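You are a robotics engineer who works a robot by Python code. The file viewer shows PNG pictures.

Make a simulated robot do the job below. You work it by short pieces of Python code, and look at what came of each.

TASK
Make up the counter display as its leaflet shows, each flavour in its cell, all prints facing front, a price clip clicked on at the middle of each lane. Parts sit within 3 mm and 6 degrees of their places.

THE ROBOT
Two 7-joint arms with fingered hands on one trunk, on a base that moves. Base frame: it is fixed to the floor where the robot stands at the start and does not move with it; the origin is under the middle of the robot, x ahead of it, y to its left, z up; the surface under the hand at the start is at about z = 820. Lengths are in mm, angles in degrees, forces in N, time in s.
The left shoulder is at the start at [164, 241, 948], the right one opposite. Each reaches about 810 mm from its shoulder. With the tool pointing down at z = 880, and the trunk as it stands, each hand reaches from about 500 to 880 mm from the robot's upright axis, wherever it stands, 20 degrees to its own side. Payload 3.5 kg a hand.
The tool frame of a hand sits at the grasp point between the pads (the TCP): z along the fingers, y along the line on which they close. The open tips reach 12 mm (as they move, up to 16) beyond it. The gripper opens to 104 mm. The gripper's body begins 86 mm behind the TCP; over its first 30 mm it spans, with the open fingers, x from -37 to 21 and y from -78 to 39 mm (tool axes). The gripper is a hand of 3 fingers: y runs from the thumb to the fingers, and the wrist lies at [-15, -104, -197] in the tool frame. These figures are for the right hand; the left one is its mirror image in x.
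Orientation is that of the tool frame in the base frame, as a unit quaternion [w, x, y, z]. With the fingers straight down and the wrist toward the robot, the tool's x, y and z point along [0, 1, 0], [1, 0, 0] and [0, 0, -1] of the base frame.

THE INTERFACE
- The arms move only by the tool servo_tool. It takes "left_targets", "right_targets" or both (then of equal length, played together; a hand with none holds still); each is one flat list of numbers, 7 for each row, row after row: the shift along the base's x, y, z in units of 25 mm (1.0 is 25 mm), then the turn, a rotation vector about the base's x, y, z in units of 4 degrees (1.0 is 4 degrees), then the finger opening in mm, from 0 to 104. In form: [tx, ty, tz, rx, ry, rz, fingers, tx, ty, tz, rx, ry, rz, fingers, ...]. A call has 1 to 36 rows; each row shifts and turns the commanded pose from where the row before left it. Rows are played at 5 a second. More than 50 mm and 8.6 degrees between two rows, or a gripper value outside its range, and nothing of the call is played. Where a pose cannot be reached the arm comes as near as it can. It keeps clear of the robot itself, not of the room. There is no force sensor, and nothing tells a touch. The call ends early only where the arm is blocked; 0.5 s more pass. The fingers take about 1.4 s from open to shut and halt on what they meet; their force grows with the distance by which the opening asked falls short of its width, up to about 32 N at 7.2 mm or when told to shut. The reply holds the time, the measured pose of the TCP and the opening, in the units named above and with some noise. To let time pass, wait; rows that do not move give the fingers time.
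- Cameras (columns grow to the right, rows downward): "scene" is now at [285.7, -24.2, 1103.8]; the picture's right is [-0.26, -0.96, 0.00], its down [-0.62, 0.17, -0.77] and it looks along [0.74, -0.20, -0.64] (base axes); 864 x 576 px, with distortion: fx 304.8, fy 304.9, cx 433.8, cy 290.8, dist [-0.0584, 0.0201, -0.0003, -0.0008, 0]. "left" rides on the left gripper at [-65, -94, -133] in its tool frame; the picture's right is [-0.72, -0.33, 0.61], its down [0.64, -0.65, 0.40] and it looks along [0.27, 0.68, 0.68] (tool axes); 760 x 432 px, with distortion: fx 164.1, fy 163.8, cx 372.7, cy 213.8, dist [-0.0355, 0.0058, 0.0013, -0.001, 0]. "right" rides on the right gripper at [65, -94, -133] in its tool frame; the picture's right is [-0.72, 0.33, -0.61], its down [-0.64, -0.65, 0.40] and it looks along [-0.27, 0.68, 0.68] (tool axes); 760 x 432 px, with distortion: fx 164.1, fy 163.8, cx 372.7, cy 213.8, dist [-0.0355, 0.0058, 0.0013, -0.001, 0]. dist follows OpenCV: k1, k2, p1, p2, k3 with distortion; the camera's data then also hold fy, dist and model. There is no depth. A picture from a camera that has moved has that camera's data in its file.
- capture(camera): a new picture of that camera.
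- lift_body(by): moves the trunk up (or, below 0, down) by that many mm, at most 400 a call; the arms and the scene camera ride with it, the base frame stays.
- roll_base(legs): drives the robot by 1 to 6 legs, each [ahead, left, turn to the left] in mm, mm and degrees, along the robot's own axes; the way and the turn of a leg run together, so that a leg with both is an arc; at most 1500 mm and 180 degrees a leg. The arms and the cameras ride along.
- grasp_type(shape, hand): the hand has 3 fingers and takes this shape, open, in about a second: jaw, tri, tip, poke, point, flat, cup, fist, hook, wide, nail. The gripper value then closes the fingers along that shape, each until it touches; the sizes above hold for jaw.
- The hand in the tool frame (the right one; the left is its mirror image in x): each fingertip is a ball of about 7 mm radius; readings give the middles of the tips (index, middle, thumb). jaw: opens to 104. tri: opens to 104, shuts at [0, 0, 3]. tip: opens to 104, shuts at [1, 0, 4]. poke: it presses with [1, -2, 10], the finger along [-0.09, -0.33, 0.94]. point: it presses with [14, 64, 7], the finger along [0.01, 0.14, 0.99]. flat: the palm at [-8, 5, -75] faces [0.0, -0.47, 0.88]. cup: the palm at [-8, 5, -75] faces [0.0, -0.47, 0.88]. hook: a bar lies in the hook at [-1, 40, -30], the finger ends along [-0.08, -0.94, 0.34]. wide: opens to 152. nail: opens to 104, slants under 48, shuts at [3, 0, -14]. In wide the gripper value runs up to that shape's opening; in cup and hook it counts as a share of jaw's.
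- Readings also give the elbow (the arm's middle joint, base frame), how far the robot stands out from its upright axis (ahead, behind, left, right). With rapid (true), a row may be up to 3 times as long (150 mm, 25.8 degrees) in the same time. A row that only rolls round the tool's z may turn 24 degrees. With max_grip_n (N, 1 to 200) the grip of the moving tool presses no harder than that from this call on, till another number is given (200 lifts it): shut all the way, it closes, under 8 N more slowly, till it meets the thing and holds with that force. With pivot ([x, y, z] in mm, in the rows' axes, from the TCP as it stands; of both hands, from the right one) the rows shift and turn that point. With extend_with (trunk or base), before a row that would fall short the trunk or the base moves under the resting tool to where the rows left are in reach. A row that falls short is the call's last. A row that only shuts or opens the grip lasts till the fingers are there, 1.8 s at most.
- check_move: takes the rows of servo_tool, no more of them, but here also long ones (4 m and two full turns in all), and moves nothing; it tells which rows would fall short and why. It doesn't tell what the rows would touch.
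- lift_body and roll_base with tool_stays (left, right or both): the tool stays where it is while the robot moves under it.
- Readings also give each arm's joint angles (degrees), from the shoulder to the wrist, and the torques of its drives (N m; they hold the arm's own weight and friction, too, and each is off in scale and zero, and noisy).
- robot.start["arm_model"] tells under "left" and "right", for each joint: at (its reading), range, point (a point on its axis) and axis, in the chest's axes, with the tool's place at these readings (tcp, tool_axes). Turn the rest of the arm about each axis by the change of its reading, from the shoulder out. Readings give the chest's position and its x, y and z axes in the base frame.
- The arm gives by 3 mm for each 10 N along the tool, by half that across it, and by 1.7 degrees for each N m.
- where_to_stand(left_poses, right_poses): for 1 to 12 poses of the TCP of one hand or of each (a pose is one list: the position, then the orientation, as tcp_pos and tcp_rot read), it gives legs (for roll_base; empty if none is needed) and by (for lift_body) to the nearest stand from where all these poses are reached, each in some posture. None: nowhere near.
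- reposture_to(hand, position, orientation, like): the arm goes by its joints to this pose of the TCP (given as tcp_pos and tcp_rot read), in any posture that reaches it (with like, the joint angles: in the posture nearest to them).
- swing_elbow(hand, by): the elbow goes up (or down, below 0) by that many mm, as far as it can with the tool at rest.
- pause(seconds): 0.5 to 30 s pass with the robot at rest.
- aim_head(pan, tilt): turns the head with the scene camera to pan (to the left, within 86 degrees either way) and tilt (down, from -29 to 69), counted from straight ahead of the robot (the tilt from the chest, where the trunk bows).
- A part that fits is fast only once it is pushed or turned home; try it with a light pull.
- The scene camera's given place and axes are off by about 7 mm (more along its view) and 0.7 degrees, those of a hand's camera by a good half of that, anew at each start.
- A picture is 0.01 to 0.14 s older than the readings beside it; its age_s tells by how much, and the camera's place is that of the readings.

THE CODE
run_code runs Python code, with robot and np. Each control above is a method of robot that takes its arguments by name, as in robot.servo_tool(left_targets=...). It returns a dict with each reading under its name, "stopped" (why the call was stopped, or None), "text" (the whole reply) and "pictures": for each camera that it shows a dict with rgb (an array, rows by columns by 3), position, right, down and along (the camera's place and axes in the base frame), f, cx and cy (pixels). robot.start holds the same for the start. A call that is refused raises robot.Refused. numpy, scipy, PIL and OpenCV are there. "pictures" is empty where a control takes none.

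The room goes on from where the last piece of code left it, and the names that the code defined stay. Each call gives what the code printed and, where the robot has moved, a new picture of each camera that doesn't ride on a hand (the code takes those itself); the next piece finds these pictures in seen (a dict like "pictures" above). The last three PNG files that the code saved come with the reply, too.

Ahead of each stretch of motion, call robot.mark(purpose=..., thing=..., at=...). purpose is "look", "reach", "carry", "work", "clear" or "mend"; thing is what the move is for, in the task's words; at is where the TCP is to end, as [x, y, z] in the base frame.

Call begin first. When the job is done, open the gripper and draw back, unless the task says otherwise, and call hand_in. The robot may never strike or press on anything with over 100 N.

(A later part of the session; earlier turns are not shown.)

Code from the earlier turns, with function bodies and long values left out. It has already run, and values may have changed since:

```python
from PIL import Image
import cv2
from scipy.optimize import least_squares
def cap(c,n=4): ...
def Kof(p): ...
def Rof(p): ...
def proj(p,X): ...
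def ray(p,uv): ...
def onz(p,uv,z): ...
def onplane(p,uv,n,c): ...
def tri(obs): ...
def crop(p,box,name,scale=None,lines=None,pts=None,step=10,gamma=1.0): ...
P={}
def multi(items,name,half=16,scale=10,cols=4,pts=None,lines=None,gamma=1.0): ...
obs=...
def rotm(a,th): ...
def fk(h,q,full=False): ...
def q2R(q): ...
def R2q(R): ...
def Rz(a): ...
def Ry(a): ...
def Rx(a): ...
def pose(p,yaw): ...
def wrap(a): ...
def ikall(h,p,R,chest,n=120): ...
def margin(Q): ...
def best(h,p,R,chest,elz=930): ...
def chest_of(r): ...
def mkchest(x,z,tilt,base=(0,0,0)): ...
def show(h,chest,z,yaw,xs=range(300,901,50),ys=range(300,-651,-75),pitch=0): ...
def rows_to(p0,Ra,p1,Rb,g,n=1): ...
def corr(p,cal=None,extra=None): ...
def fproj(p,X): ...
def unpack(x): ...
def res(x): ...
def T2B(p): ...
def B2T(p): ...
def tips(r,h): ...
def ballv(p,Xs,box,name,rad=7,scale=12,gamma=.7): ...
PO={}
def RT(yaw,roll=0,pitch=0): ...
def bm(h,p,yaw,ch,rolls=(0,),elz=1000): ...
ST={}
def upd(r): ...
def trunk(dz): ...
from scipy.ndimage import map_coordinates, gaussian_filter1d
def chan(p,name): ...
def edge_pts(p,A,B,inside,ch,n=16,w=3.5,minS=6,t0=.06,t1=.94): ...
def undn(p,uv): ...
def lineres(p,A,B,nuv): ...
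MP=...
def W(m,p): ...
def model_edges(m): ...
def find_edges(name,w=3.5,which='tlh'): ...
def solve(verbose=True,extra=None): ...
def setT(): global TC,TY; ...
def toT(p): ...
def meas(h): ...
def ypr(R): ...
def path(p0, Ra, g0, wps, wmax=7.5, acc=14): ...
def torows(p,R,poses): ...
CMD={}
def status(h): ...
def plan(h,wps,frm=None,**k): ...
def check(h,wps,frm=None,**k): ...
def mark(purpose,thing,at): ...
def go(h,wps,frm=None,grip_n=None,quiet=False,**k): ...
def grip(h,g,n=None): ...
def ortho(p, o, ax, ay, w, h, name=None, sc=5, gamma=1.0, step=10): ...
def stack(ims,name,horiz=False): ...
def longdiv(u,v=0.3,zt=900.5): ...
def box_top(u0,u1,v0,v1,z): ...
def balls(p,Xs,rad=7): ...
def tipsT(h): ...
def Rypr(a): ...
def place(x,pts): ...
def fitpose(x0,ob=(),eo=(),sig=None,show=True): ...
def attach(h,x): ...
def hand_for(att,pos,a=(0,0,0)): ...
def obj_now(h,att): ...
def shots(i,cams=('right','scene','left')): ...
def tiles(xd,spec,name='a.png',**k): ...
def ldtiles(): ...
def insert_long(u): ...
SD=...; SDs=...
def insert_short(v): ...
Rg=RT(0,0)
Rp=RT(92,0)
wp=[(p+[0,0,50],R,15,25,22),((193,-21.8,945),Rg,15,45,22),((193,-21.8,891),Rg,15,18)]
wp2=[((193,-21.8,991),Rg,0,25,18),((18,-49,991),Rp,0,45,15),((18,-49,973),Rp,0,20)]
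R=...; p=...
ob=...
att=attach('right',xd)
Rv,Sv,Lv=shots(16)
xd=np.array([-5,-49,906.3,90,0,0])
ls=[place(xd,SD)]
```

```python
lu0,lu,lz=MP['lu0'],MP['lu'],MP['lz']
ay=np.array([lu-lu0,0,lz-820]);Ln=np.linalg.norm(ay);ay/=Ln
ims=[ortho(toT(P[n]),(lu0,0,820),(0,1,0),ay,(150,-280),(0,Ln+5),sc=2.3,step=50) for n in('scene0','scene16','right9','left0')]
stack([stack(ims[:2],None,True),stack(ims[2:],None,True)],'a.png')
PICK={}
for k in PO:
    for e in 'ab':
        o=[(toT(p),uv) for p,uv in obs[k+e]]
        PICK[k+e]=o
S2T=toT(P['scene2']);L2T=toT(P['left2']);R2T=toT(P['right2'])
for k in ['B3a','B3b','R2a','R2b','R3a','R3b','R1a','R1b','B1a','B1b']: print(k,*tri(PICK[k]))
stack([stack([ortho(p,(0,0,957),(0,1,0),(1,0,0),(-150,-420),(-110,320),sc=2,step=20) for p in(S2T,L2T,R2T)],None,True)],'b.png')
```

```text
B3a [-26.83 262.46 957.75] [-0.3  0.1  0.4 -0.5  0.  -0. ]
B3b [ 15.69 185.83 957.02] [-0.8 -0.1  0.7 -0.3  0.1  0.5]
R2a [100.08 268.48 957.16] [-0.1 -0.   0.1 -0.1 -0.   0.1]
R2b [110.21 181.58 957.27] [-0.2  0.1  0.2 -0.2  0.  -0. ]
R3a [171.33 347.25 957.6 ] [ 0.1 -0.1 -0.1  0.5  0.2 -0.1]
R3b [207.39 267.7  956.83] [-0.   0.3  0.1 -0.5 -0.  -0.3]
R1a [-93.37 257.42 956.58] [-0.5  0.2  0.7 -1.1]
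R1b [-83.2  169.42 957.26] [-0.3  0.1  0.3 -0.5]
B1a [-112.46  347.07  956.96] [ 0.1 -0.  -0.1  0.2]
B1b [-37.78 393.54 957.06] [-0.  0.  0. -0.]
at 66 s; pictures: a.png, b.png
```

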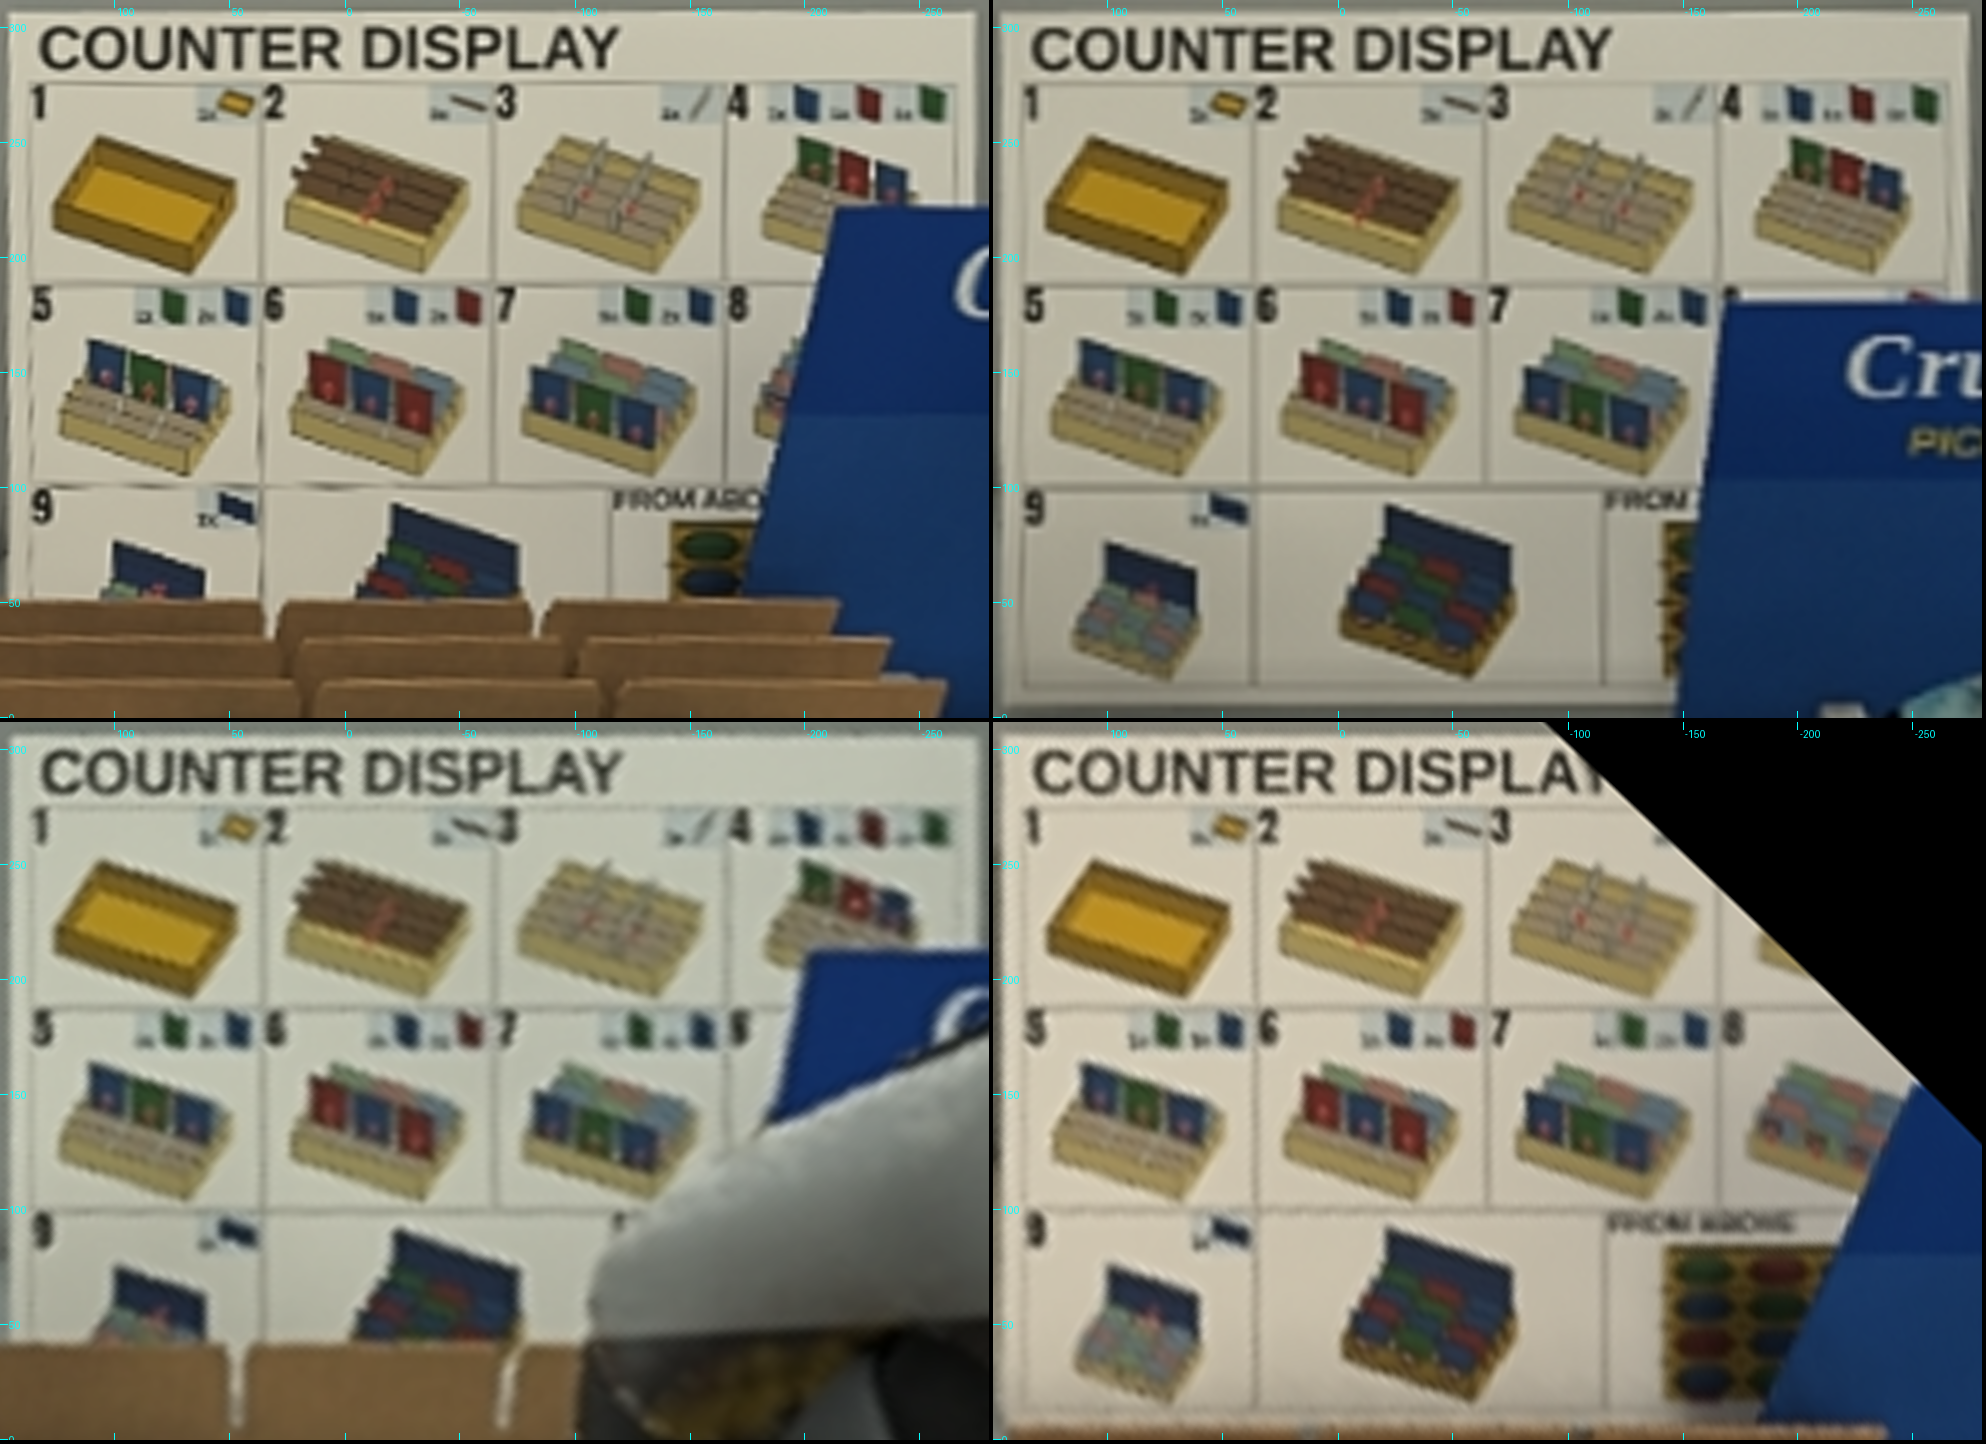

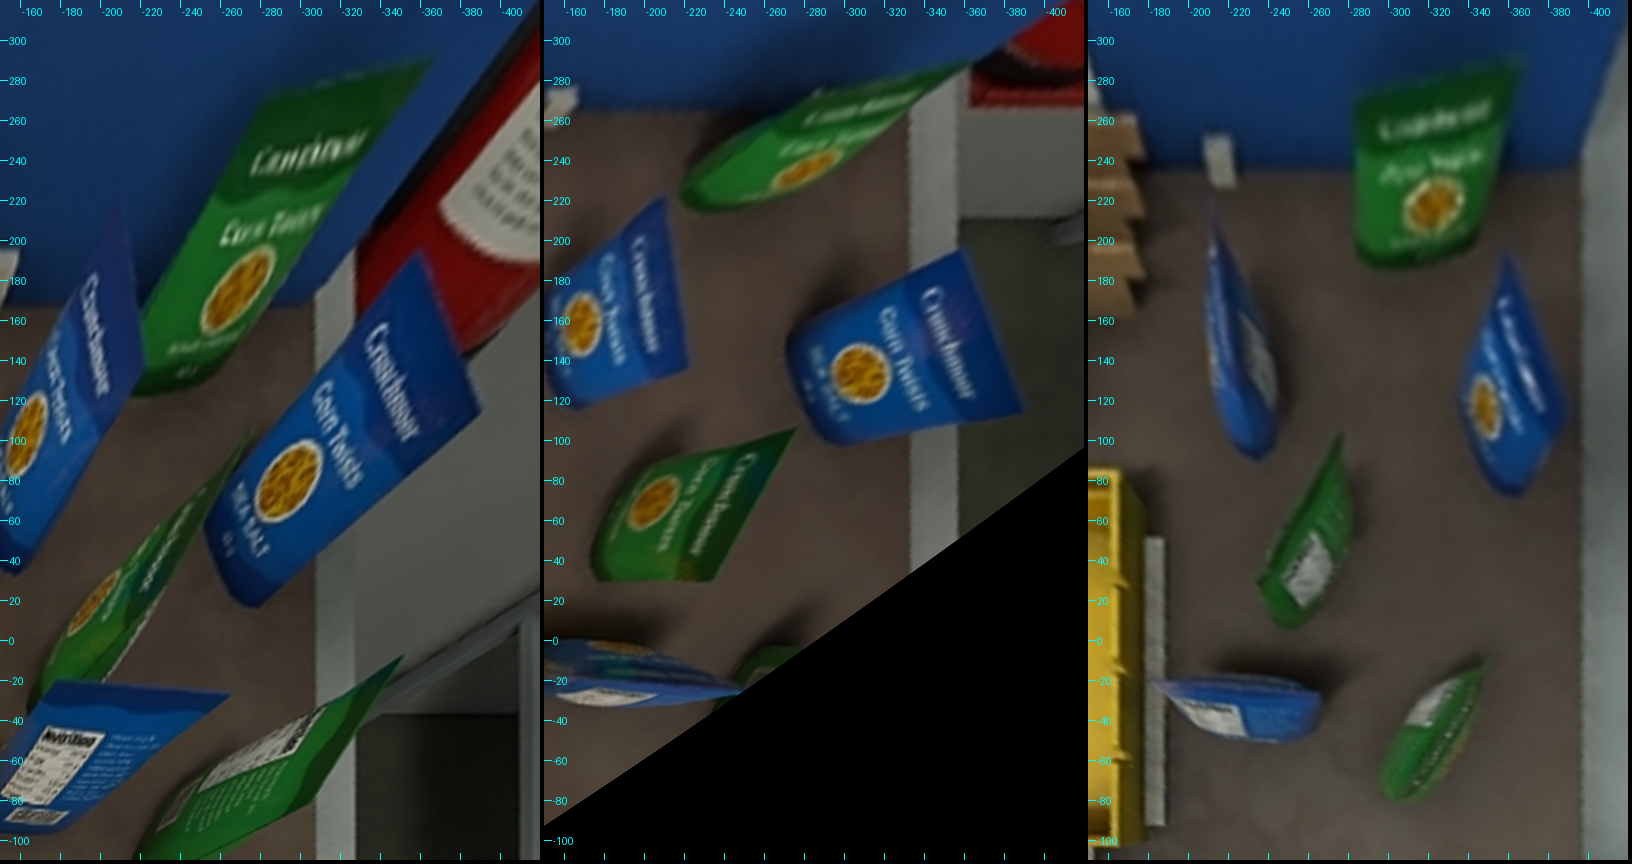

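```python
def pp(a,b,back=False):
    a=np.array(a[:2],float);b=np.array(b[:2],float);d=b-a
    return np.r_[(a+b)/2,957.2],float(wrap(np.degrees(np.arctan2(d[1],d[0]))+90+(180 if back else 0)))
for k in ['B1','B3','R1','R2','R3']: PO[k]=pp(tri(PICK[k+'a'])[0],tri(PICK[k+'b'])[0],k in('B1','B3'))
PO['B2']=pp(onz(*PICK['B2a'][0],957.2)[0],tri(PICK['B2b'])[0],True)
PO['G1']=pp((272,-282),(291,-366));PO['B4']=pp((222,-211),(136,-222.5));PO['B5']=pp((196,-358),(114,-390));PO['G2']=pp((106,-276),(29,-234));PO['B6']=pp((-20,-177),(-27,-265),True);PO['G3']=pp((-7,-351),(-81,-302),True)
for k in PO: print(k,PO[k])
# pick the most edge-on and face-on views
cand=[]
for n in P:
    p=toT(P[n])
    for k,(c,y) in PO.items():
        d=c-[0,0,60]-p['position'];dist=np.linalg.norm(d);l=Rz(-y)@d/dist
        uv=fproj(p,[c-[0,0,60]])[0]
        if d@p['along']>0.4*dist and 40<uv[0]<p['rgb'].shape[1]-40 and 40<uv[1]<p['rgb'].shape[0]-40: cand.append((n,k,round(dist/p['f'],2),np.round(l,2)))
for c in sorted(cand,key=lambda c:abs(c[3][0])*3+abs(c[3][2])+c[2]*.3)[:8]: print('edge',c)
for c in sorted(cand,key=lambda c:-abs(c[3][0])+c[2]*.2)[:4]: print('face',c)
ims=[]
for n,k,_,_ in sorted(cand,key=lambda c:abs(c[3][0])*3+abs(c[3][2])+c[2]*.3)[:4]:
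    c,y=PO[k]; ims.append(ortho(toT(P[n]),(c[0],c[1],0),Rz(y)@[1,0,0],(0,0,1),(-35,35),(800,1000),sc=4,gamma=.7))
n,k,_,_=sorted(cand,key=lambda c:-abs(c[3][0])+c[2]*.2)[0];c,y=PO[k]
ims.append(ortho(toT(P[n]),(c[0],c[1],0),Rz(y)@[0,1,0],(0,0,1),(55,-55),(800,1000),sc=4,gamma=.7))
stack(ims,'a.png',True)
```

```text
B1 (array([-75.12, 370.3 , 957.2 ]), -58.1072512360372)
B2 (array([ 84.38, 379.88, 957.2 ]), -68.78515554093644)
B3 (array([ -5.57, 224.15, 957.2 ]), -150.97685256690625)
R1 (array([-88.29, 213.42, 957.2 ]), 6.590415625737251)
R2 (array([105.14, 225.03, 957.2 ]), 6.650602511230318)
R3 (array([189.36, 307.47, 957.2 ]), 24.3866301418974)
B4 (array([ 179.  , -216.75,  957.2 ]), -82.38353798070654)
G1 (array([ 281.5, -324. ,  957.2]), 12.745289473132857)
B5 (array([ 155. , -374. ,  957.2]), -68.68208772453846)
G2 (array([  67.5, -255. ,  957.2]), -118.61045966596521)
B6 (array([ -23.5, -221. ,  957.2]), 175.4519575908746)
G3 (array([ -44. , -326.5,  957.2]), 56.488981202159266)
edge ('right16', 'R1', np.float64(2.38), array([ 0.  ,  0.94, -0.34]))
edge ('right14', 'R1', np.float64(1.85), array([-0.05,  0.9 , -0.43]))
edge ('right15', 'R1', np.float64(2.58), array([ 0.  ,  0.86, -0.51]))
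edge ('right8', 'G1', np.float64(2.67), array([ 0.05, -0.93, -0.37]))
edge ('right13', 'R1', np.float64(2.11), array([-0.03,  0.78, -0.62]))
edge ('right4', 'G1', np.float64(2.75), array([ 0.12, -0.96, -0.25]))
edge ('right3', 'G1', np.float64(2.82), array([ 0.11, -0.93, -0.35]))
edge ('scene0', 'B2', np.float64(1.41), array([-0.24,  0.84, -0.48]))
face ('scene0', 'R2', np.float64(1.27), array([ 0.84,  0.09, -0.53]))
face ('scene0', 'R3', np.float64(1.57), array([ 0.9 , -0.05, -0.43]))
face ('right4', 'B4', np.float64(2.0), array([ 0.94,  0.02, -0.35]))
face ('scene0', 'B3', np.float64(0.99), array([-0.72,  0.13, -0.68]))
at 66 s; pictures: a.png
```

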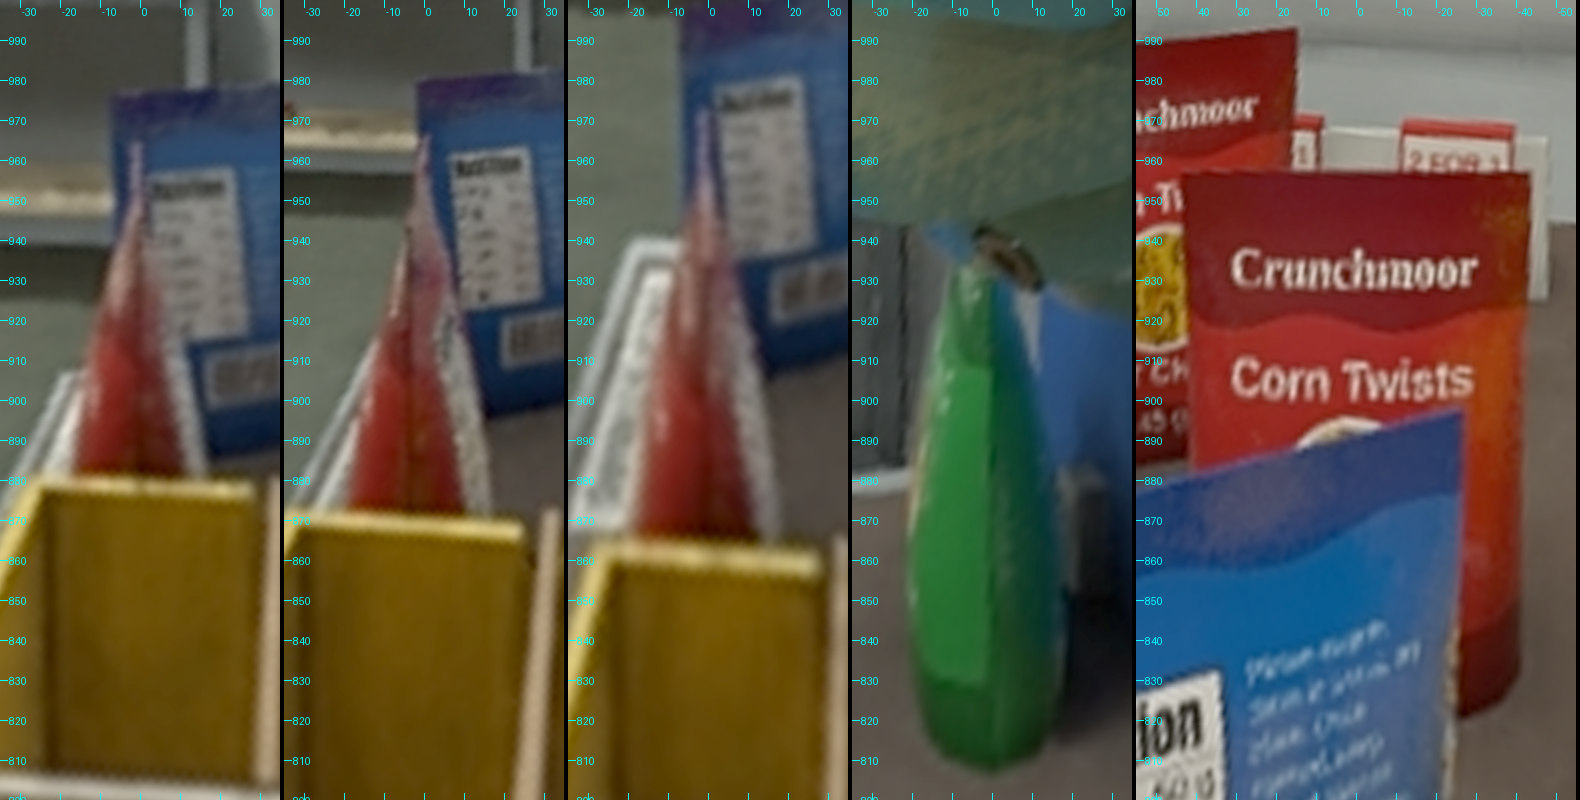

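```python
Sv=toT(P['scene16']);p,R=meas('right')
ims=[ortho(Sv,p+R@[x,0,0],R@[0,1,0],R@[0,0,-1],(80,-120),(-20,160),sc=3.6) for x in(6,-11)]
stack(ims,'a.png',True)
Rv=toT(P['right2'])
stack([ortho(toT(P[n]),(0,0,1032.3),(0,1,0),(1,0,0),(-110,-450),(300,360),sc=4) for n in('scene2','left2','right2')],'b.png')
```

```text
at 66 s; pictures: a.png, b.png
```

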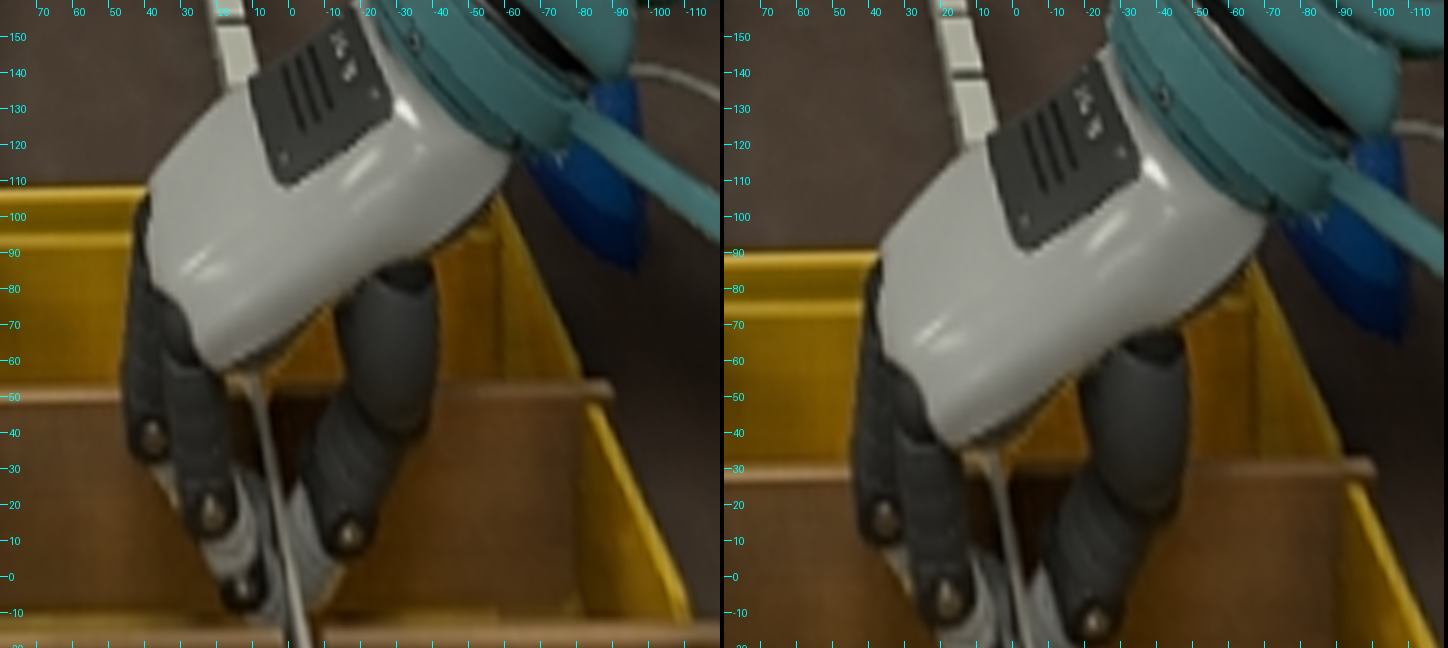

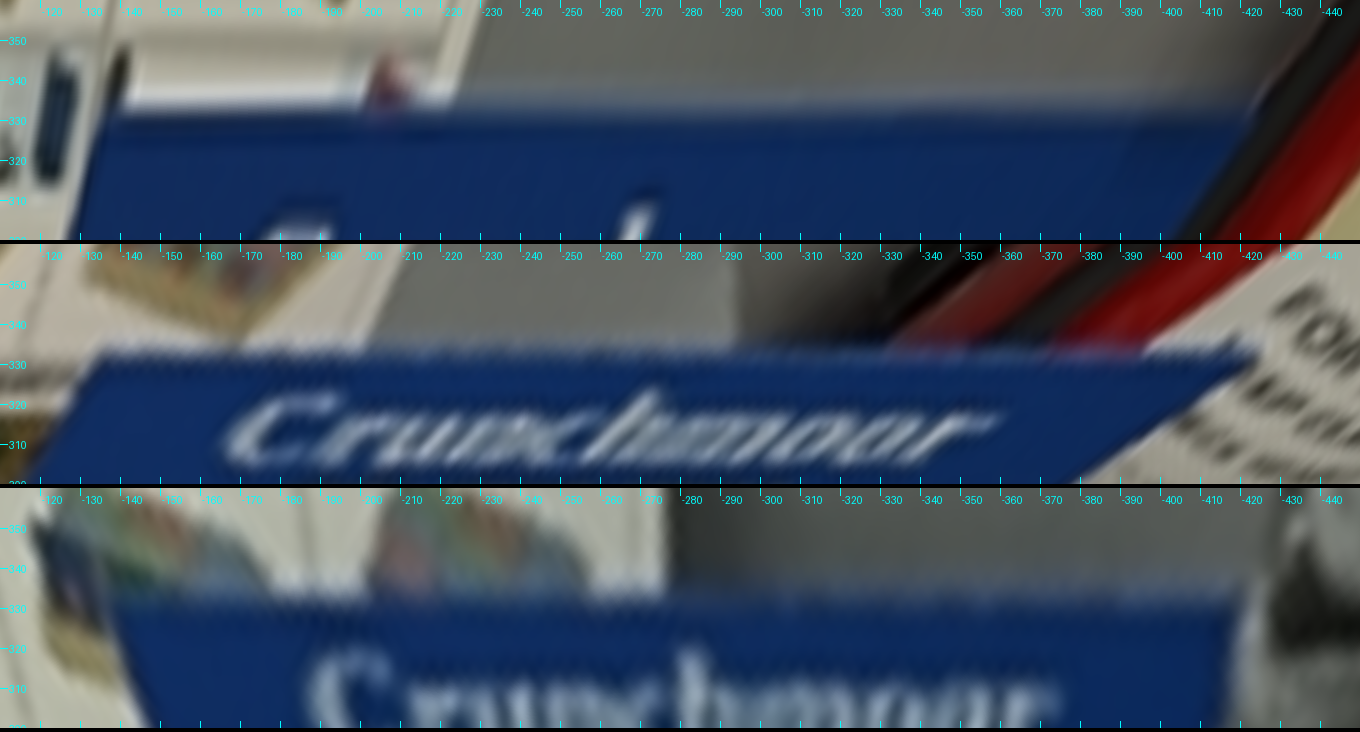

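```python
from scipy.spatial import ConvexHull
from scipy.interpolate import PchipInterpolator
DK=np.array([0,12,30,55,85,108,124.])
SH=np.r_[[44,44,43.5,42.5,41.5,40.5,38],[1,1.5,8,14,18.5,18.5,15],0.6,124.]
dd=np.r_[np.linspace(0,108,19),112,116,120,124]; th=np.linspace(0,2*np.pi,40,endpoint=False)
def pmesh(sh=None):
    sh=SH if sh is None else sh
    w=PchipInterpolator(DK,sh[:7])(dd)[:,None];t=PchipInterpolator(DK,sh[7:14])(dd)[:,None]
    y=w*np.cos(th);x=t*np.sign(np.sin(th))*np.abs(np.sin(th))**(2*sh[14]);z=-dd[:,None]*sh[15]/124+0*x
    return np.stack([x,y,z],-1).reshape(-1,3)
def pchan(p,col):
    a=p['rgb'].astype(np.float32);R_,G_,B_=a[...,0],a[...,1],a[...,2];s=R_+G_+B_+40
    c={'B':(B_-R_-0.3*np.maximum(0,G_-B_))/s/.25,'R':(R_-1.45*G_)/s/.25,'G':(G_-np.maximum(R_,B_))/s/.16}[col]
    return np.clip(c,-.1,1.1)
def sil(p,x,col,w=4,ch=None,step=3.):
    M=pmesh();Xw=place(x,M);c=Xw-p['position']
    if ((c@p['along'])/np.linalg.norm(c,axis=1)).min()<.33: return None
    R=np.array([p['right'],p['down'],p['along']]);cc=c@R.T;nn=cc[:,:2]/cc[:,2:]
    hv=ConvexHull(nn).vertices;uv=fproj(p,Xw);im=pchan(p,col) if ch is None else ch;H,Wd=im.shape;out=[];cen=uv.mean(0)
    acc=0
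    for i,j in zip(hv,np.roll(hv,-1)):
        Ls=np.linalg.norm(uv[j]-uv[i]); ts=np.arange(acc,Ls,step); acc=(acc-Ls)%step
        long_=abs(M[i,2]-M[j,2])>14 and (abs(M[i,0])+abs(M[j,0])>2.5) and min(-M[i,2],-M[j,2])<5
        if long_: continue
        for t in ts/max(Ls,1e-6):
            u,u2=fproj(p,[Xw[i]*(1-t)+Xw[j]*t,Xw[i]*(1-t-.01)+Xw[j]*(t+.01)]);tg=(u2-u)/np.linalg.norm(u2-u);nr=np.array([-tg[1],tg[0]])
            if nr@(u-cen)<0: nr=-nr
            if not(w+3<u[0]<Wd-w-4 and w+3<u[1]<H-w-4): continue
            s=np.arange(-w-2,w+2.01,.25);pr=map_coordinates(im,[u[1]+s*nr[1],u[0]+s*nr[0]],order=1)
            g=-gaussian_filter1d(pr,2.5,order=1);k=8+np.argmax(g[8:-8])
            if k in(8,len(s)-9) or pr[k-7]<.5 or pr[k+7]>.35: continue
            out.append((i,j,t,*nr,*(u+nr*s[k])))
    return np.array(out) if len(out)>3 else None
def silres(p,Xw,o):
    i=o[:,0].astype(int);j=o[:,1].astype(int);t=o[:,2:3]
    return ((fproj(p,Xw[i]*(1-t)+Xw[j]*t)-o[:,5:7])*o[:,3:5]).sum(1)
rob=lambda e:np.sign(e)*np.sqrt(np.log1p(e*e))
VW={n:toT(P[n]) for n in['scene0','scene1','scene2','left0','left2','right0','right2','right4','right5','right9','right13']}
CH={(n,c):pchan(VW[n],c) for n in VW for c in 'BRG'}
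ks=list(PO);XP={k:np.r_[PO[k][0],PO[k][1],0,0] for k in ks}
SH0=SH.copy()
for it,w in enumerate((4,3,2,2)):
    O=[(n,k,sil(VW[n],XP[k],k[0],w,CH[n,k[0]])) for n in VW for k in ks];O=[o for o in O if o[2] is not None and len(o[2])>12]
    def f(x):
        M=pmesh(x[:16]);Xw={k:place(np.r_[x[17+3*i:19+3*i],x[16],x[19+3*i],0,0],M) for i,k in enumerate(ks)}
        return np.concatenate([rob(silres(VW[n],Xw[k],o)/.5) for n,k,o in O]+[(x[:16]-SH0)/np.r_[[2]*7,.3,1,[3]*5,.2,3]])
    s=least_squares(f,np.r_[SH,XP['B1'][2],np.concatenate([XP[k][[0,1,3]] for k in ks])],max_nfev=8)
    SH=s.x[:16]
    for i,k in enumerate(ks): XP[k]=np.r_[s.x[17+3*i:19+3*i],s.x[16],s.x[19+3*i],0,0]
print(SH,len(O),np.median(np.abs(s.fun)))
for k in ks: print(k,XP[k],XP[k][:4]-np.r_[PO[k][0],PO[k][1]])
def pline(p,x):
    Xw=place(x,pmesh());R=np.array([p['right'],p['down'],p['along']]);cc=(Xw-p['position'])@R.T;hv=ConvexHull(cc[:,:2]/cc[:,2:]).vertices
    return [Xw[np.r_[hv,hv[0]]]]
crop(VW['scene2'],(110,230,730,490),'a.png',scale=3,step=50,lines=sum([pline(VW['scene2'],XP[k]) for k in ks],[]))
```

```text
[ 43.65  43.14  42.63  42.35  38.37  38.97  39.05   0.54   1.5    7.26  13.69  19.17  18.7   16.45   0.34 125.13] 81 0.5378825703160072
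B1 [-76.34 369.4  957.06 -57.82   0.     0.  ] [-1.22 -0.9  -0.14  0.29]
B2 [ 84.38 380.45 957.06 -68.39   0.     0.  ] [-0.    0.57 -0.14  0.4 ]
B3 [  -5.83  224.54  957.06 -151.2     0.      0.  ] [-0.26  0.39 -0.14 -0.22]
R1 [-88.73 213.11 957.06   7.04   0.     0.  ] [-0.44 -0.31 -0.14  0.45]
R2 [105.03 225.07 957.06   7.22   0.     0.  ] [-0.11  0.04 -0.14  0.57]
R3 [188.4  307.78 957.06  21.56   0.     0.  ] [-0.96  0.31 -0.14 -2.83]
B4 [ 178.88 -215.89  957.06  -82.02    0.      0.  ] [-0.12  0.86 -0.14  0.37]
G1 [ 280.01 -324.4   957.06   13.15    0.      0.  ] [-1.49 -0.4  -0.14  0.4 ]
B5 [ 154.51 -374.81  957.06  -68.37    0.      0.  ] [-0.49 -0.81 -0.14  0.31]
G2 [  68.09 -255.39  957.06 -119.01    0.      0.  ] [ 0.59 -0.39 -0.14 -0.4 ]
B6 [ -23.39 -222.31  957.06  175.34    0.      0.  ] [ 0.11 -1.31 -0.14 -0.11]
G3 [ -44.7  -327.49  957.06   58.28    0.      0.  ] [-0.7  -0.99 -0.14  1.8 ]
at 66 s; pictures: a.png
```

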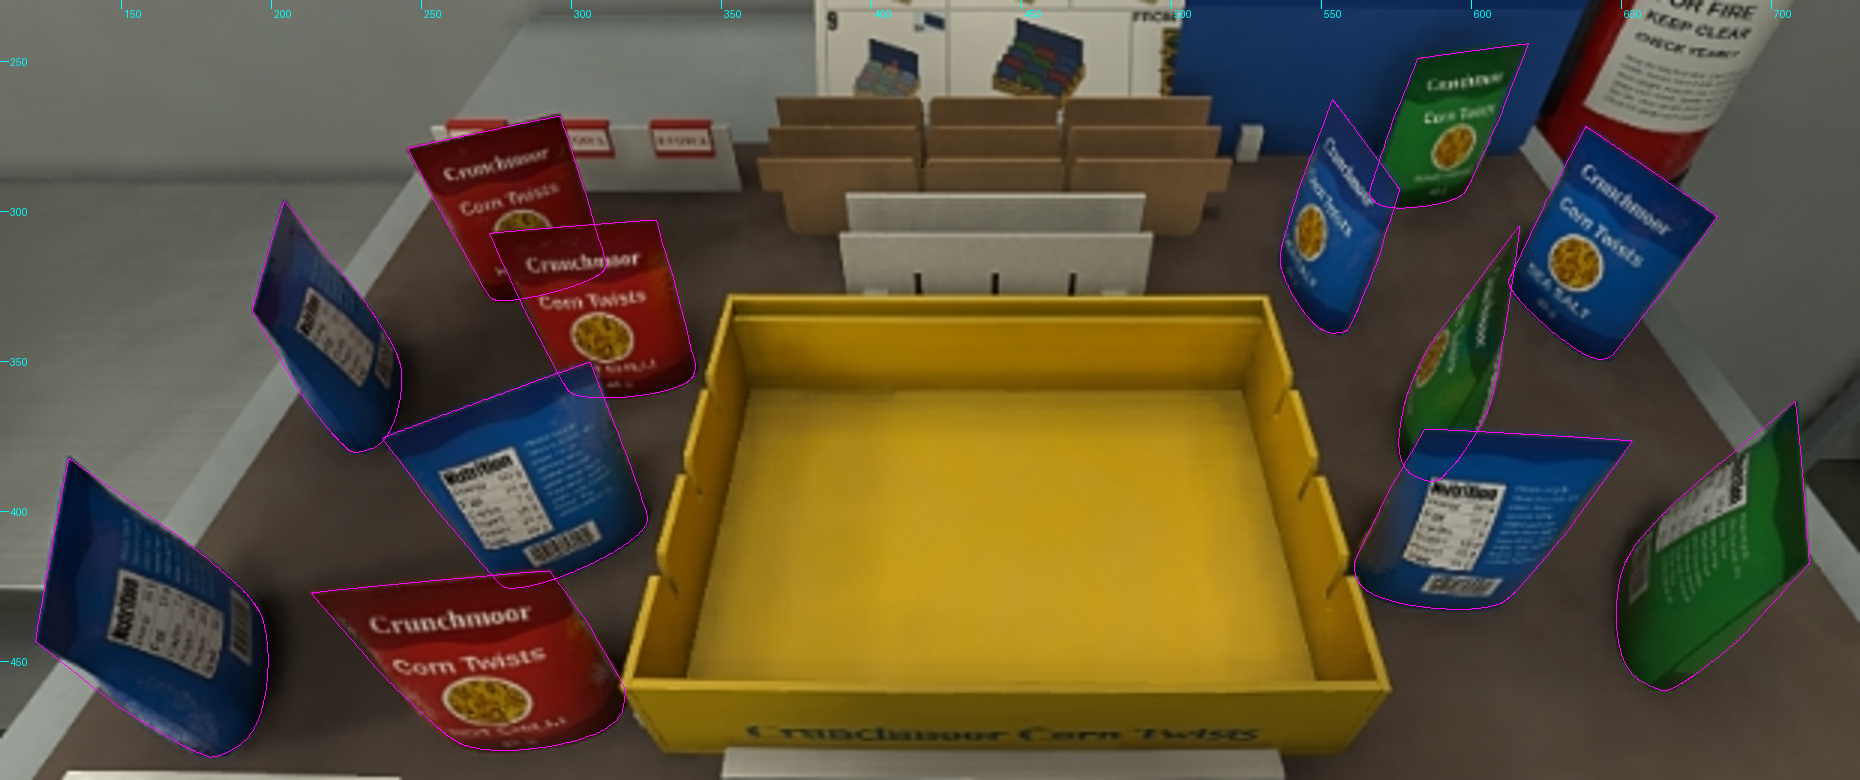

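```python
for k in ks:
    c,y=PO[k]; PO[k]=((c+XP[k][:3])/2, y if k=='R3' else (y+XP[k][3])/2)
ROWU={1:-78.4,2:-29.5,3:19.5,4:68.6};LANE={'L':98.4,'M':0,'R':-98.4}
NAME={'B':'blue pouch','R':'red pouch','G':'green pouch'}
def fitp(views,x0,col,ws=(8,5,3,2,2),sig=(6,6,4,6,4,6),show=True):
    x=np.array(x0,float);chs=[pchan(p,col) for p in views];M=pmesh()
    for w in ws:
        O=[(p,sil(p,x,col,w,ch)) for p,ch in zip(views,chs)];O=[o for o in O if o[1] is not None]
        f=lambda y:np.concatenate([rob(silres(p,place(y,M),o)/max(.5,w/5))*.5 for p,o in O]+[(y-x0)/np.array(sig)])
        s=least_squares(f,x);x=s.x
    sd=np.sqrt(np.diag(np.linalg.inv(s.jac.T@s.jac)))
    if show: print('pouch',x,'+-',sd,'bottom',place(x,[(0,0,-125)])[0],[(p['cam'],len(o),round(float(np.median(np.abs(silres(p,place(x,M),o)))),2)) for p,o in O])
    return x
def pview(views,x,name='a.png',size=500,extra=[]):
    ims=[]
    for p in views:
        uv=fproj(p,place(x,pmesh()));c=(uv.min(0)+uv.max(0))/2;hf=int(np.clip((uv.max(0)-uv.min(0)).max()/2+12,20,200));sc=max(1,int(size/2/hf))
        if not(0<c[0]<p['rgb'].shape[1] and 0<c[1]<p['rgb'].shape[0]): continue
        crop(p,(int(c[0])-hf,int(c[1])-hf,int(c[0])+hf,int(c[1])+hf),name,scale=sc,step=20,lines=pline(p,x)+extra,gamma=.8);ims.append(Image.open(name).copy())
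    stack(ims,name,True)
p,R=CMD['right']
c,y=PO['B4'];Rg=RT(y);Rp=RT(0,0,-2.5)
wp=[(p+[0,0,110],R,18,25,50),((c[0],c[1],1010),Rg,18,45,25),((c[0],c[1],949),Rg,18,18)]
cell=np.array([ROWU[4],LANE['R'],0])
wp2=[((c[0],c[1],1050),Rg,0,25,25),(cell+[0,0,1050],Rp,0,45,10),(cell+[0,0,1036],Rp,0,20)]
if check('right',wp+wp2+[(cell+[0,0,953],Rp,0,20)],frm=(p,R)):
    mark('clear','short divider',p+[0,0,60])
    grip('right',15)
    mark('reach','blue pouch',wp[-1][0])
    go('right',wp,frm=(p,R))
    Rv,Sv,Lv=shots(17)
    x=fitp([Rv,Sv,Lv],XP['B4'],'B');pview([Rv,Sv,Lv],x)
```

```text
25 rows: every row is in reach
right T [ 18.55 -48.28 896.  ] ypr [90.67  0.45 -1.58] w 15.6 q [ 97.  41. -90. 110. 103. -53. -27.] elb [ -87. -410. 1100.] t 68.0
  tips [[6.2, 13.8, 3.6], [-10.6, 15.2, 4.1], [0.1, -15.1, 3.8]]
right T [ 179.48 -216.11  947.9 ] ypr [-81.77   0.23  -0.  ] w 19.1 q [ 120.   18. -116.   74.   85. -101.  131.] elb [ -52. -306. 1200.] t 74.3
pouch [ 181.61 -216.37  956.28  -81.31   -0.68    0.31] +- [1.44 0.71 0.94 0.67 0.84 0.31] bottom [ 180.04 -215.92  831.29] [('right', 52, 0.25), ('scene', 37, 0.25), ('left', 23, 0.18)]
at 74 s; pictures: scene, a.png
```

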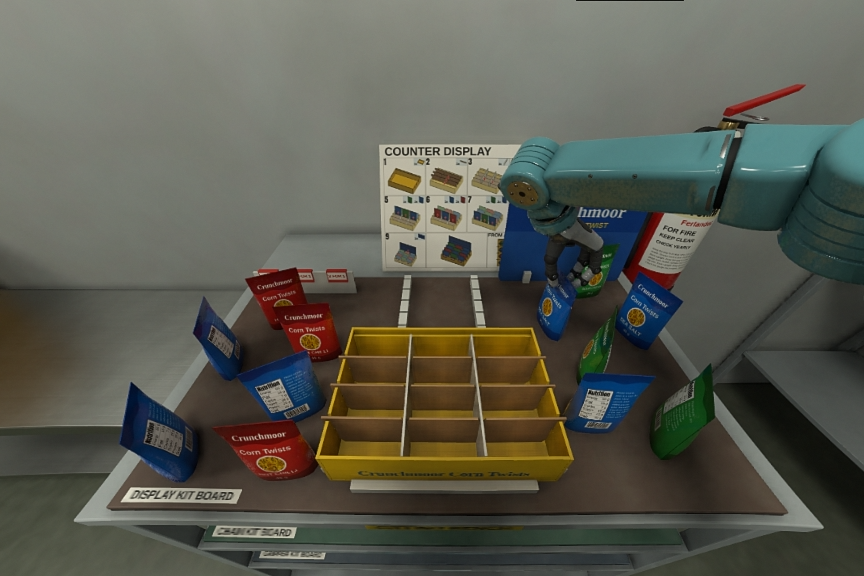

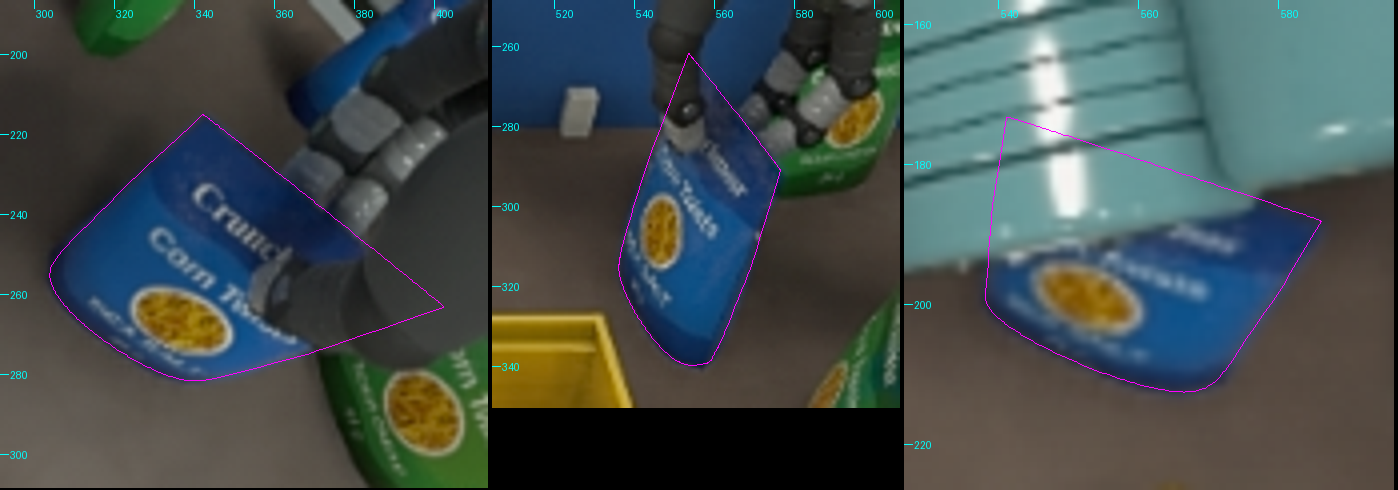

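```python
grip('right',0,20)
mark('carry','blue pouch',wp2[-1][0])
go('right',wp2,frm=CMD['right'])
Rv,Sv,Lv=shots(18)
p,R=meas('right');print(ST['right_fingertips'])
x=fitp([Rv,Sv,Lv],np.r_[p+[0,0,9],0,0,0],'B');pview([Rv,Sv,Lv],x)
att=attach('right',x);print(att[0])
```

```text
right T [ 179.57 -216.    948.2 ] ypr [-81.77   0.34   0.11] w 0.7 q [ 120.   18. -116.   74.   85. -101.  131.] elb [ -52. -306. 1200.] t 75.7
  tips [[6.4, 5.2, 2.7], [-10.3, 4.6, 3.9], [-0.6, -4.7, 2.3]]
right T [  70.26  -97.86 1035.3 ] ypr [ 0.14  0.25 -2.5 ] w 0.2 q [ 136.   35. -105.  122.   76.  -77.   89.] elb [-110. -386. 1261.] t 80.0
[[8.1, 5.2, 3.5], [-10.1, 5.5, 4.3], [0.5, -6.2, 1.9]]
pouch [  69.03  -97.62 1048.51    4.4     1.77    0.95] +- [1.24 1.29 1.48 1.11 0.78 0.51] bottom [ 66.68 -93.92 923.58] [('right', 31, 0.48), ('scene', 41, 0.28), ('left', 11, 0.75)]
[  0.3   -0.65 -13.25]
at 80 s; pictures: scene, a.png
```

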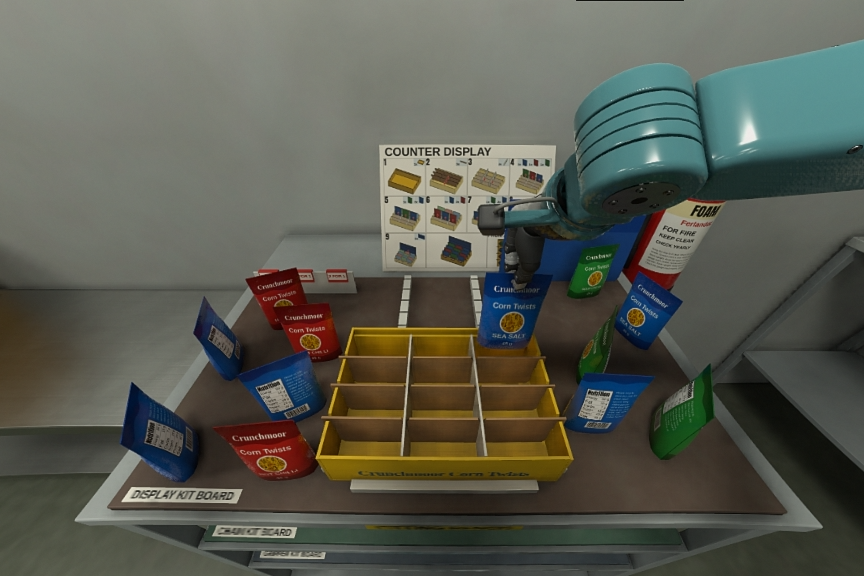

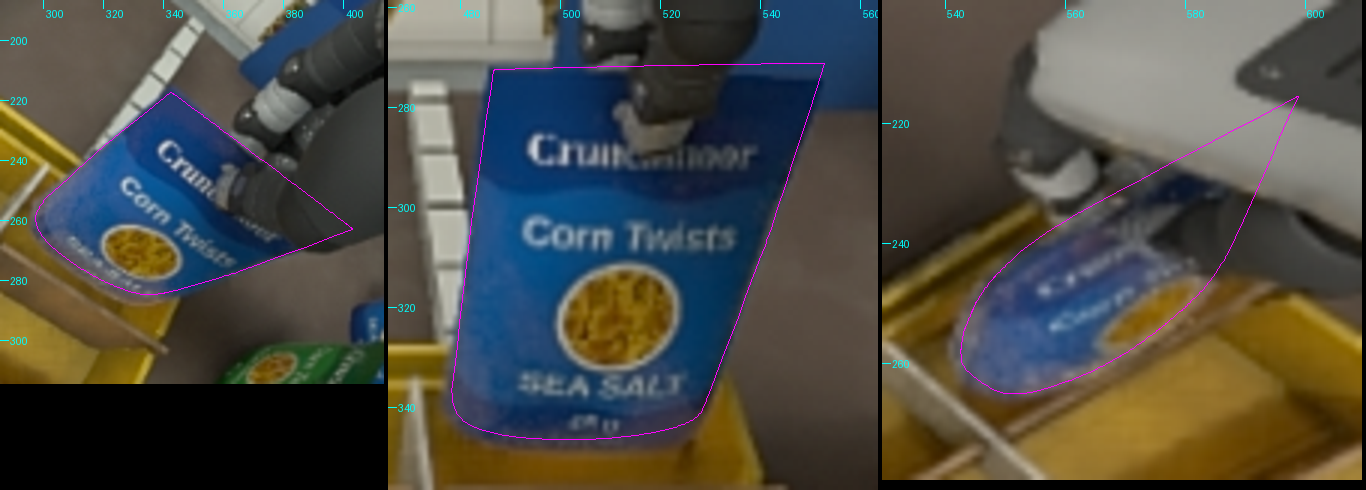

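```python
from scipy.ndimage import gaussian_filter
def plin(p,col):
    a=p['rgb'].astype(np.float32);R_,G_,B_=a[...,0],a[...,1],a[...,2]
    return {'B':B_-R_*.8-G_*.2,'R':R_-1.3*G_,'G':G_-.7*R_-.3*B_}[col]
def sil(p,x,col,w=4,ch=None,step=2.5):
    M=pmesh();Xw=place(x,M);c=Xw-p['position']
    if ((c@p['along'])/np.linalg.norm(c,axis=1)).min()<.33: return None
    R=np.array([p['right'],p['down'],p['along']]);cc=c@R.T;nn=cc[:,:2]/cc[:,2:]
    hv=ConvexHull(nn).vertices;uv=fproj(p,Xw);im,lin=ch;H,Wd=im.shape;out=[];cen=uv.mean(0);acc=0
    for i,j in zip(hv,np.roll(hv,-1)):
        Ls=np.linalg.norm(uv[j]-uv[i]); ts=np.arange(acc,Ls,step); acc=(acc-Ls)%step
        if abs(M[i,2]-M[j,2])>14 and (abs(M[i,0])+abs(M[j,0])>8) and min(-M[i,2],-M[j,2])<5: continue
        for t in ts/max(Ls,1e-6):
            u,u2=fproj(p,[Xw[i]*(1-t)+Xw[j]*t,Xw[i]*(1-t-.01)+Xw[j]*(t+.01)]);tg=(u2-u)/np.linalg.norm(u2-u);nr=np.array([-tg[1],tg[0]])
            if nr@(u-cen)<0: nr=-nr
            if not(w+5<u[0]<Wd-w-6 and w+5<u[1]<H-w-6): continue
            s=np.arange(-w-4,w+4.01,.25);co=[u[1]+s*nr[1],u[0]+s*nr[0]];pr=map_coordinates(im,co,order=1);pl=map_coordinates(lin,co,order=1)
            g=-gaussian_filter1d(pl,2.5,order=1)*4;k=16+np.argmax(g[16:-16])
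            if k in(16,len(s)-17) or pr[k-15:k-4].max()<.45 or pr[k+7]>.3 or g[k]<6: continue
            out.append((i,j,t,*nr,*(u+nr*s[k])))
    return np.array(out) if len(out)>3 else None
def surf(side=-1):
    y,d=np.meshgrid(np.arange(-34,34.1,1.5),np.arange(18,112,1.5));y=y.ravel();d=d.ravel()
    w=PchipInterpolator(DK,SH[:7])(d);t=PchipInterpolator(DK,SH[7:14])(d)
    return np.c_[side*t*(1-(y/w)**2).clip(0)**SH[14],y,-d*SH[15]/124]
THUMB={'right':np.array([(348,250),(356,241),(372,240),(385,222),(440,200),(450,262),(402,288),(375,284),(353,273)],np.int32)}
THUMB['left']=np.array([(742-a,b+4) for a,b in[(345,250),(353,238),(372,236),(385,218),(440,196),(450,268),(402,294),(372,290),(349,277)]],np.int32)
def white(p,s):
    a=p['rgb'].astype(np.float32);m=np.log(a.min(2)*.5+a[...,1]*.25+a[...,0]*.25+25);return gaussian_filter(m,s)-gaussian_filter(m,s+3)
def fitp(views,x0,col,ref=None,pin=None,ws=(7,4,3,2),sig=(6,6,4,6,4,6),show=True):
    x=np.array(x0,float);chs=[(pchan(p,col),plin(p,col)) for p in views];M=pmesh();ncc=None
    if ref is not None:
        pr,xr=ref;Sf=surf(-1 if (Rypr(xr[3:]).T@(pr['position']-xr[:3]))[0]<0 else 1);uv=fproj(pr,place(xr,Sf));mk=np.zeros(pr['rgb'].shape[:2],np.uint8);cv2.fillPoly(mk,[THUMB[pr['cam']]],1);mk=cv2.dilate(mk,np.ones((7,7)))
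        ok=mk[uv[:,1].astype(int),uv[:,0].astype(int)]==0;Sf=Sf[ok];uv=uv[ok];pc=[p for p in views if p['cam']==pr['cam']][0]
    for w,sg in zip(ws,(2.5,1.5,1,.7)):
        O=[(p,sil(p,x,col,w,ch)) for p,ch in zip(views,chs)];O=[o for o in O if o[1] is not None]
        if ref is not None:
            a=map_coordinates(white(pr,sg),[uv[:,1],uv[:,0]],order=1);a=(a-a.mean())/a.std();Wc=white(pc,sg)
        def f(y):
            r=[rob(silres(p,place(y,M),o)/max(.5,w/5))*.4 for p,o in O]+[(y-x0)/np.array(sig)]
            if ref is not None:
                u=fproj(pc,place(y,Sf));b=map_coordinates(Wc,[u[:,1],u[:,0]],order=1);r.append(((b-b.mean())/b.std()-a)*np.sqrt(60/len(a)))
            if pin is not None: r.append((place(y,[pin[0]])[0]-pin[1])/1.0)
            return np.concatenate(r)
        s=least_squares(f,x,diff_step=None,x_scale=1.);x=s.x
    if ref is not None:
        u=fproj(pc,place(x,Sf));ncc=round(float(np.corrcoef(a,map_coordinates(Wc,[u[:,1],u[:,0]],order=1))[0,1]),2)
    sd=np.sqrt(np.diag(np.linalg.inv(s.jac.T@s.jac)))
    if show: print('pouch',x,'+-',sd,'bottom',place(x,[(0,0,-125)])[0],'ncc',ncc,[(p['cam'],len(o),round(float(np.median(np.abs(silres(p,place(x,M),o)))),2)) for p,o in O])
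    return x
V17=[toT(P[c+'17']) for c in('right','scene','left')]
xs=fitp(V17,XP['B4'],'B',sig=(3,3,1,3,.2,.2))
p,R=meas('right')
pg=np.array([179.5,-216,948.1]); pin=(Rypr(xs[3:]).T@(pg-xs[:3])*[0,1,1]+[0,0,-3],p+R@[0,-.5,3]); print(pin)
x1=fitp([Rv,Sv,Lv],np.r_[p+[0,0,9],0,0,0],'B')
x2=fitp([Rv],np.r_[p+[0,0,9],0,0,0],'B',ref=(V17[0],xs),pin=pin)
x=fitp([Rv,Sv,Lv],np.r_[p+[0,0,9],0,0,0],'B',ref=(V17[0],xs),pin=pin);pview([Rv,Sv,Lv],x)
```

```text
pouch [ 180.74 -215.74  956.66  -81.5    -0.02   -0.  ] +- [0.37 0.45 0.67 0.61 0.18 0.17] bottom [ 180.7  -215.76  831.66] ncc None [('right', 69, 0.25), ('scene', 53, 0.26), ('left', 33, 0.23)]
(array([  0.  ,  -1.26, -11.56]), array([  69.89,  -97.85, 1032.28]))
pouch [  71.73  -97.87 1044.39    1.25    2.5     3.23] +- [0.89 0.53 1.09 0.87 0.38 0.43] bottom [ 64.57 -92.58 919.71] ncc None [('right', 63, 0.46), ('scene', 76, 0.28), ('left', 20, 0.48)]
pouch [  69.65  -96.86 1044.08   -0.02    0.4     1.61] +- [0.4  0.3  0.74 0.17 0.07 0.02] bottom [ 66.13 -95.99 919.13] ncc 0.7 [('right', 42, 0.61)]
pouch [  70.71  -97.32 1044.62    0.04    1.46    3.01] +- [0.39 0.24 0.6  0.15 0.07 0.15] bottom [ 64.15 -94.13 919.83] ncc 0.77 [('right', 62, 0.59), ('scene', 73, 0.46), ('left', 19, 0.28)]
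at 80 s; pictures: a.png
```

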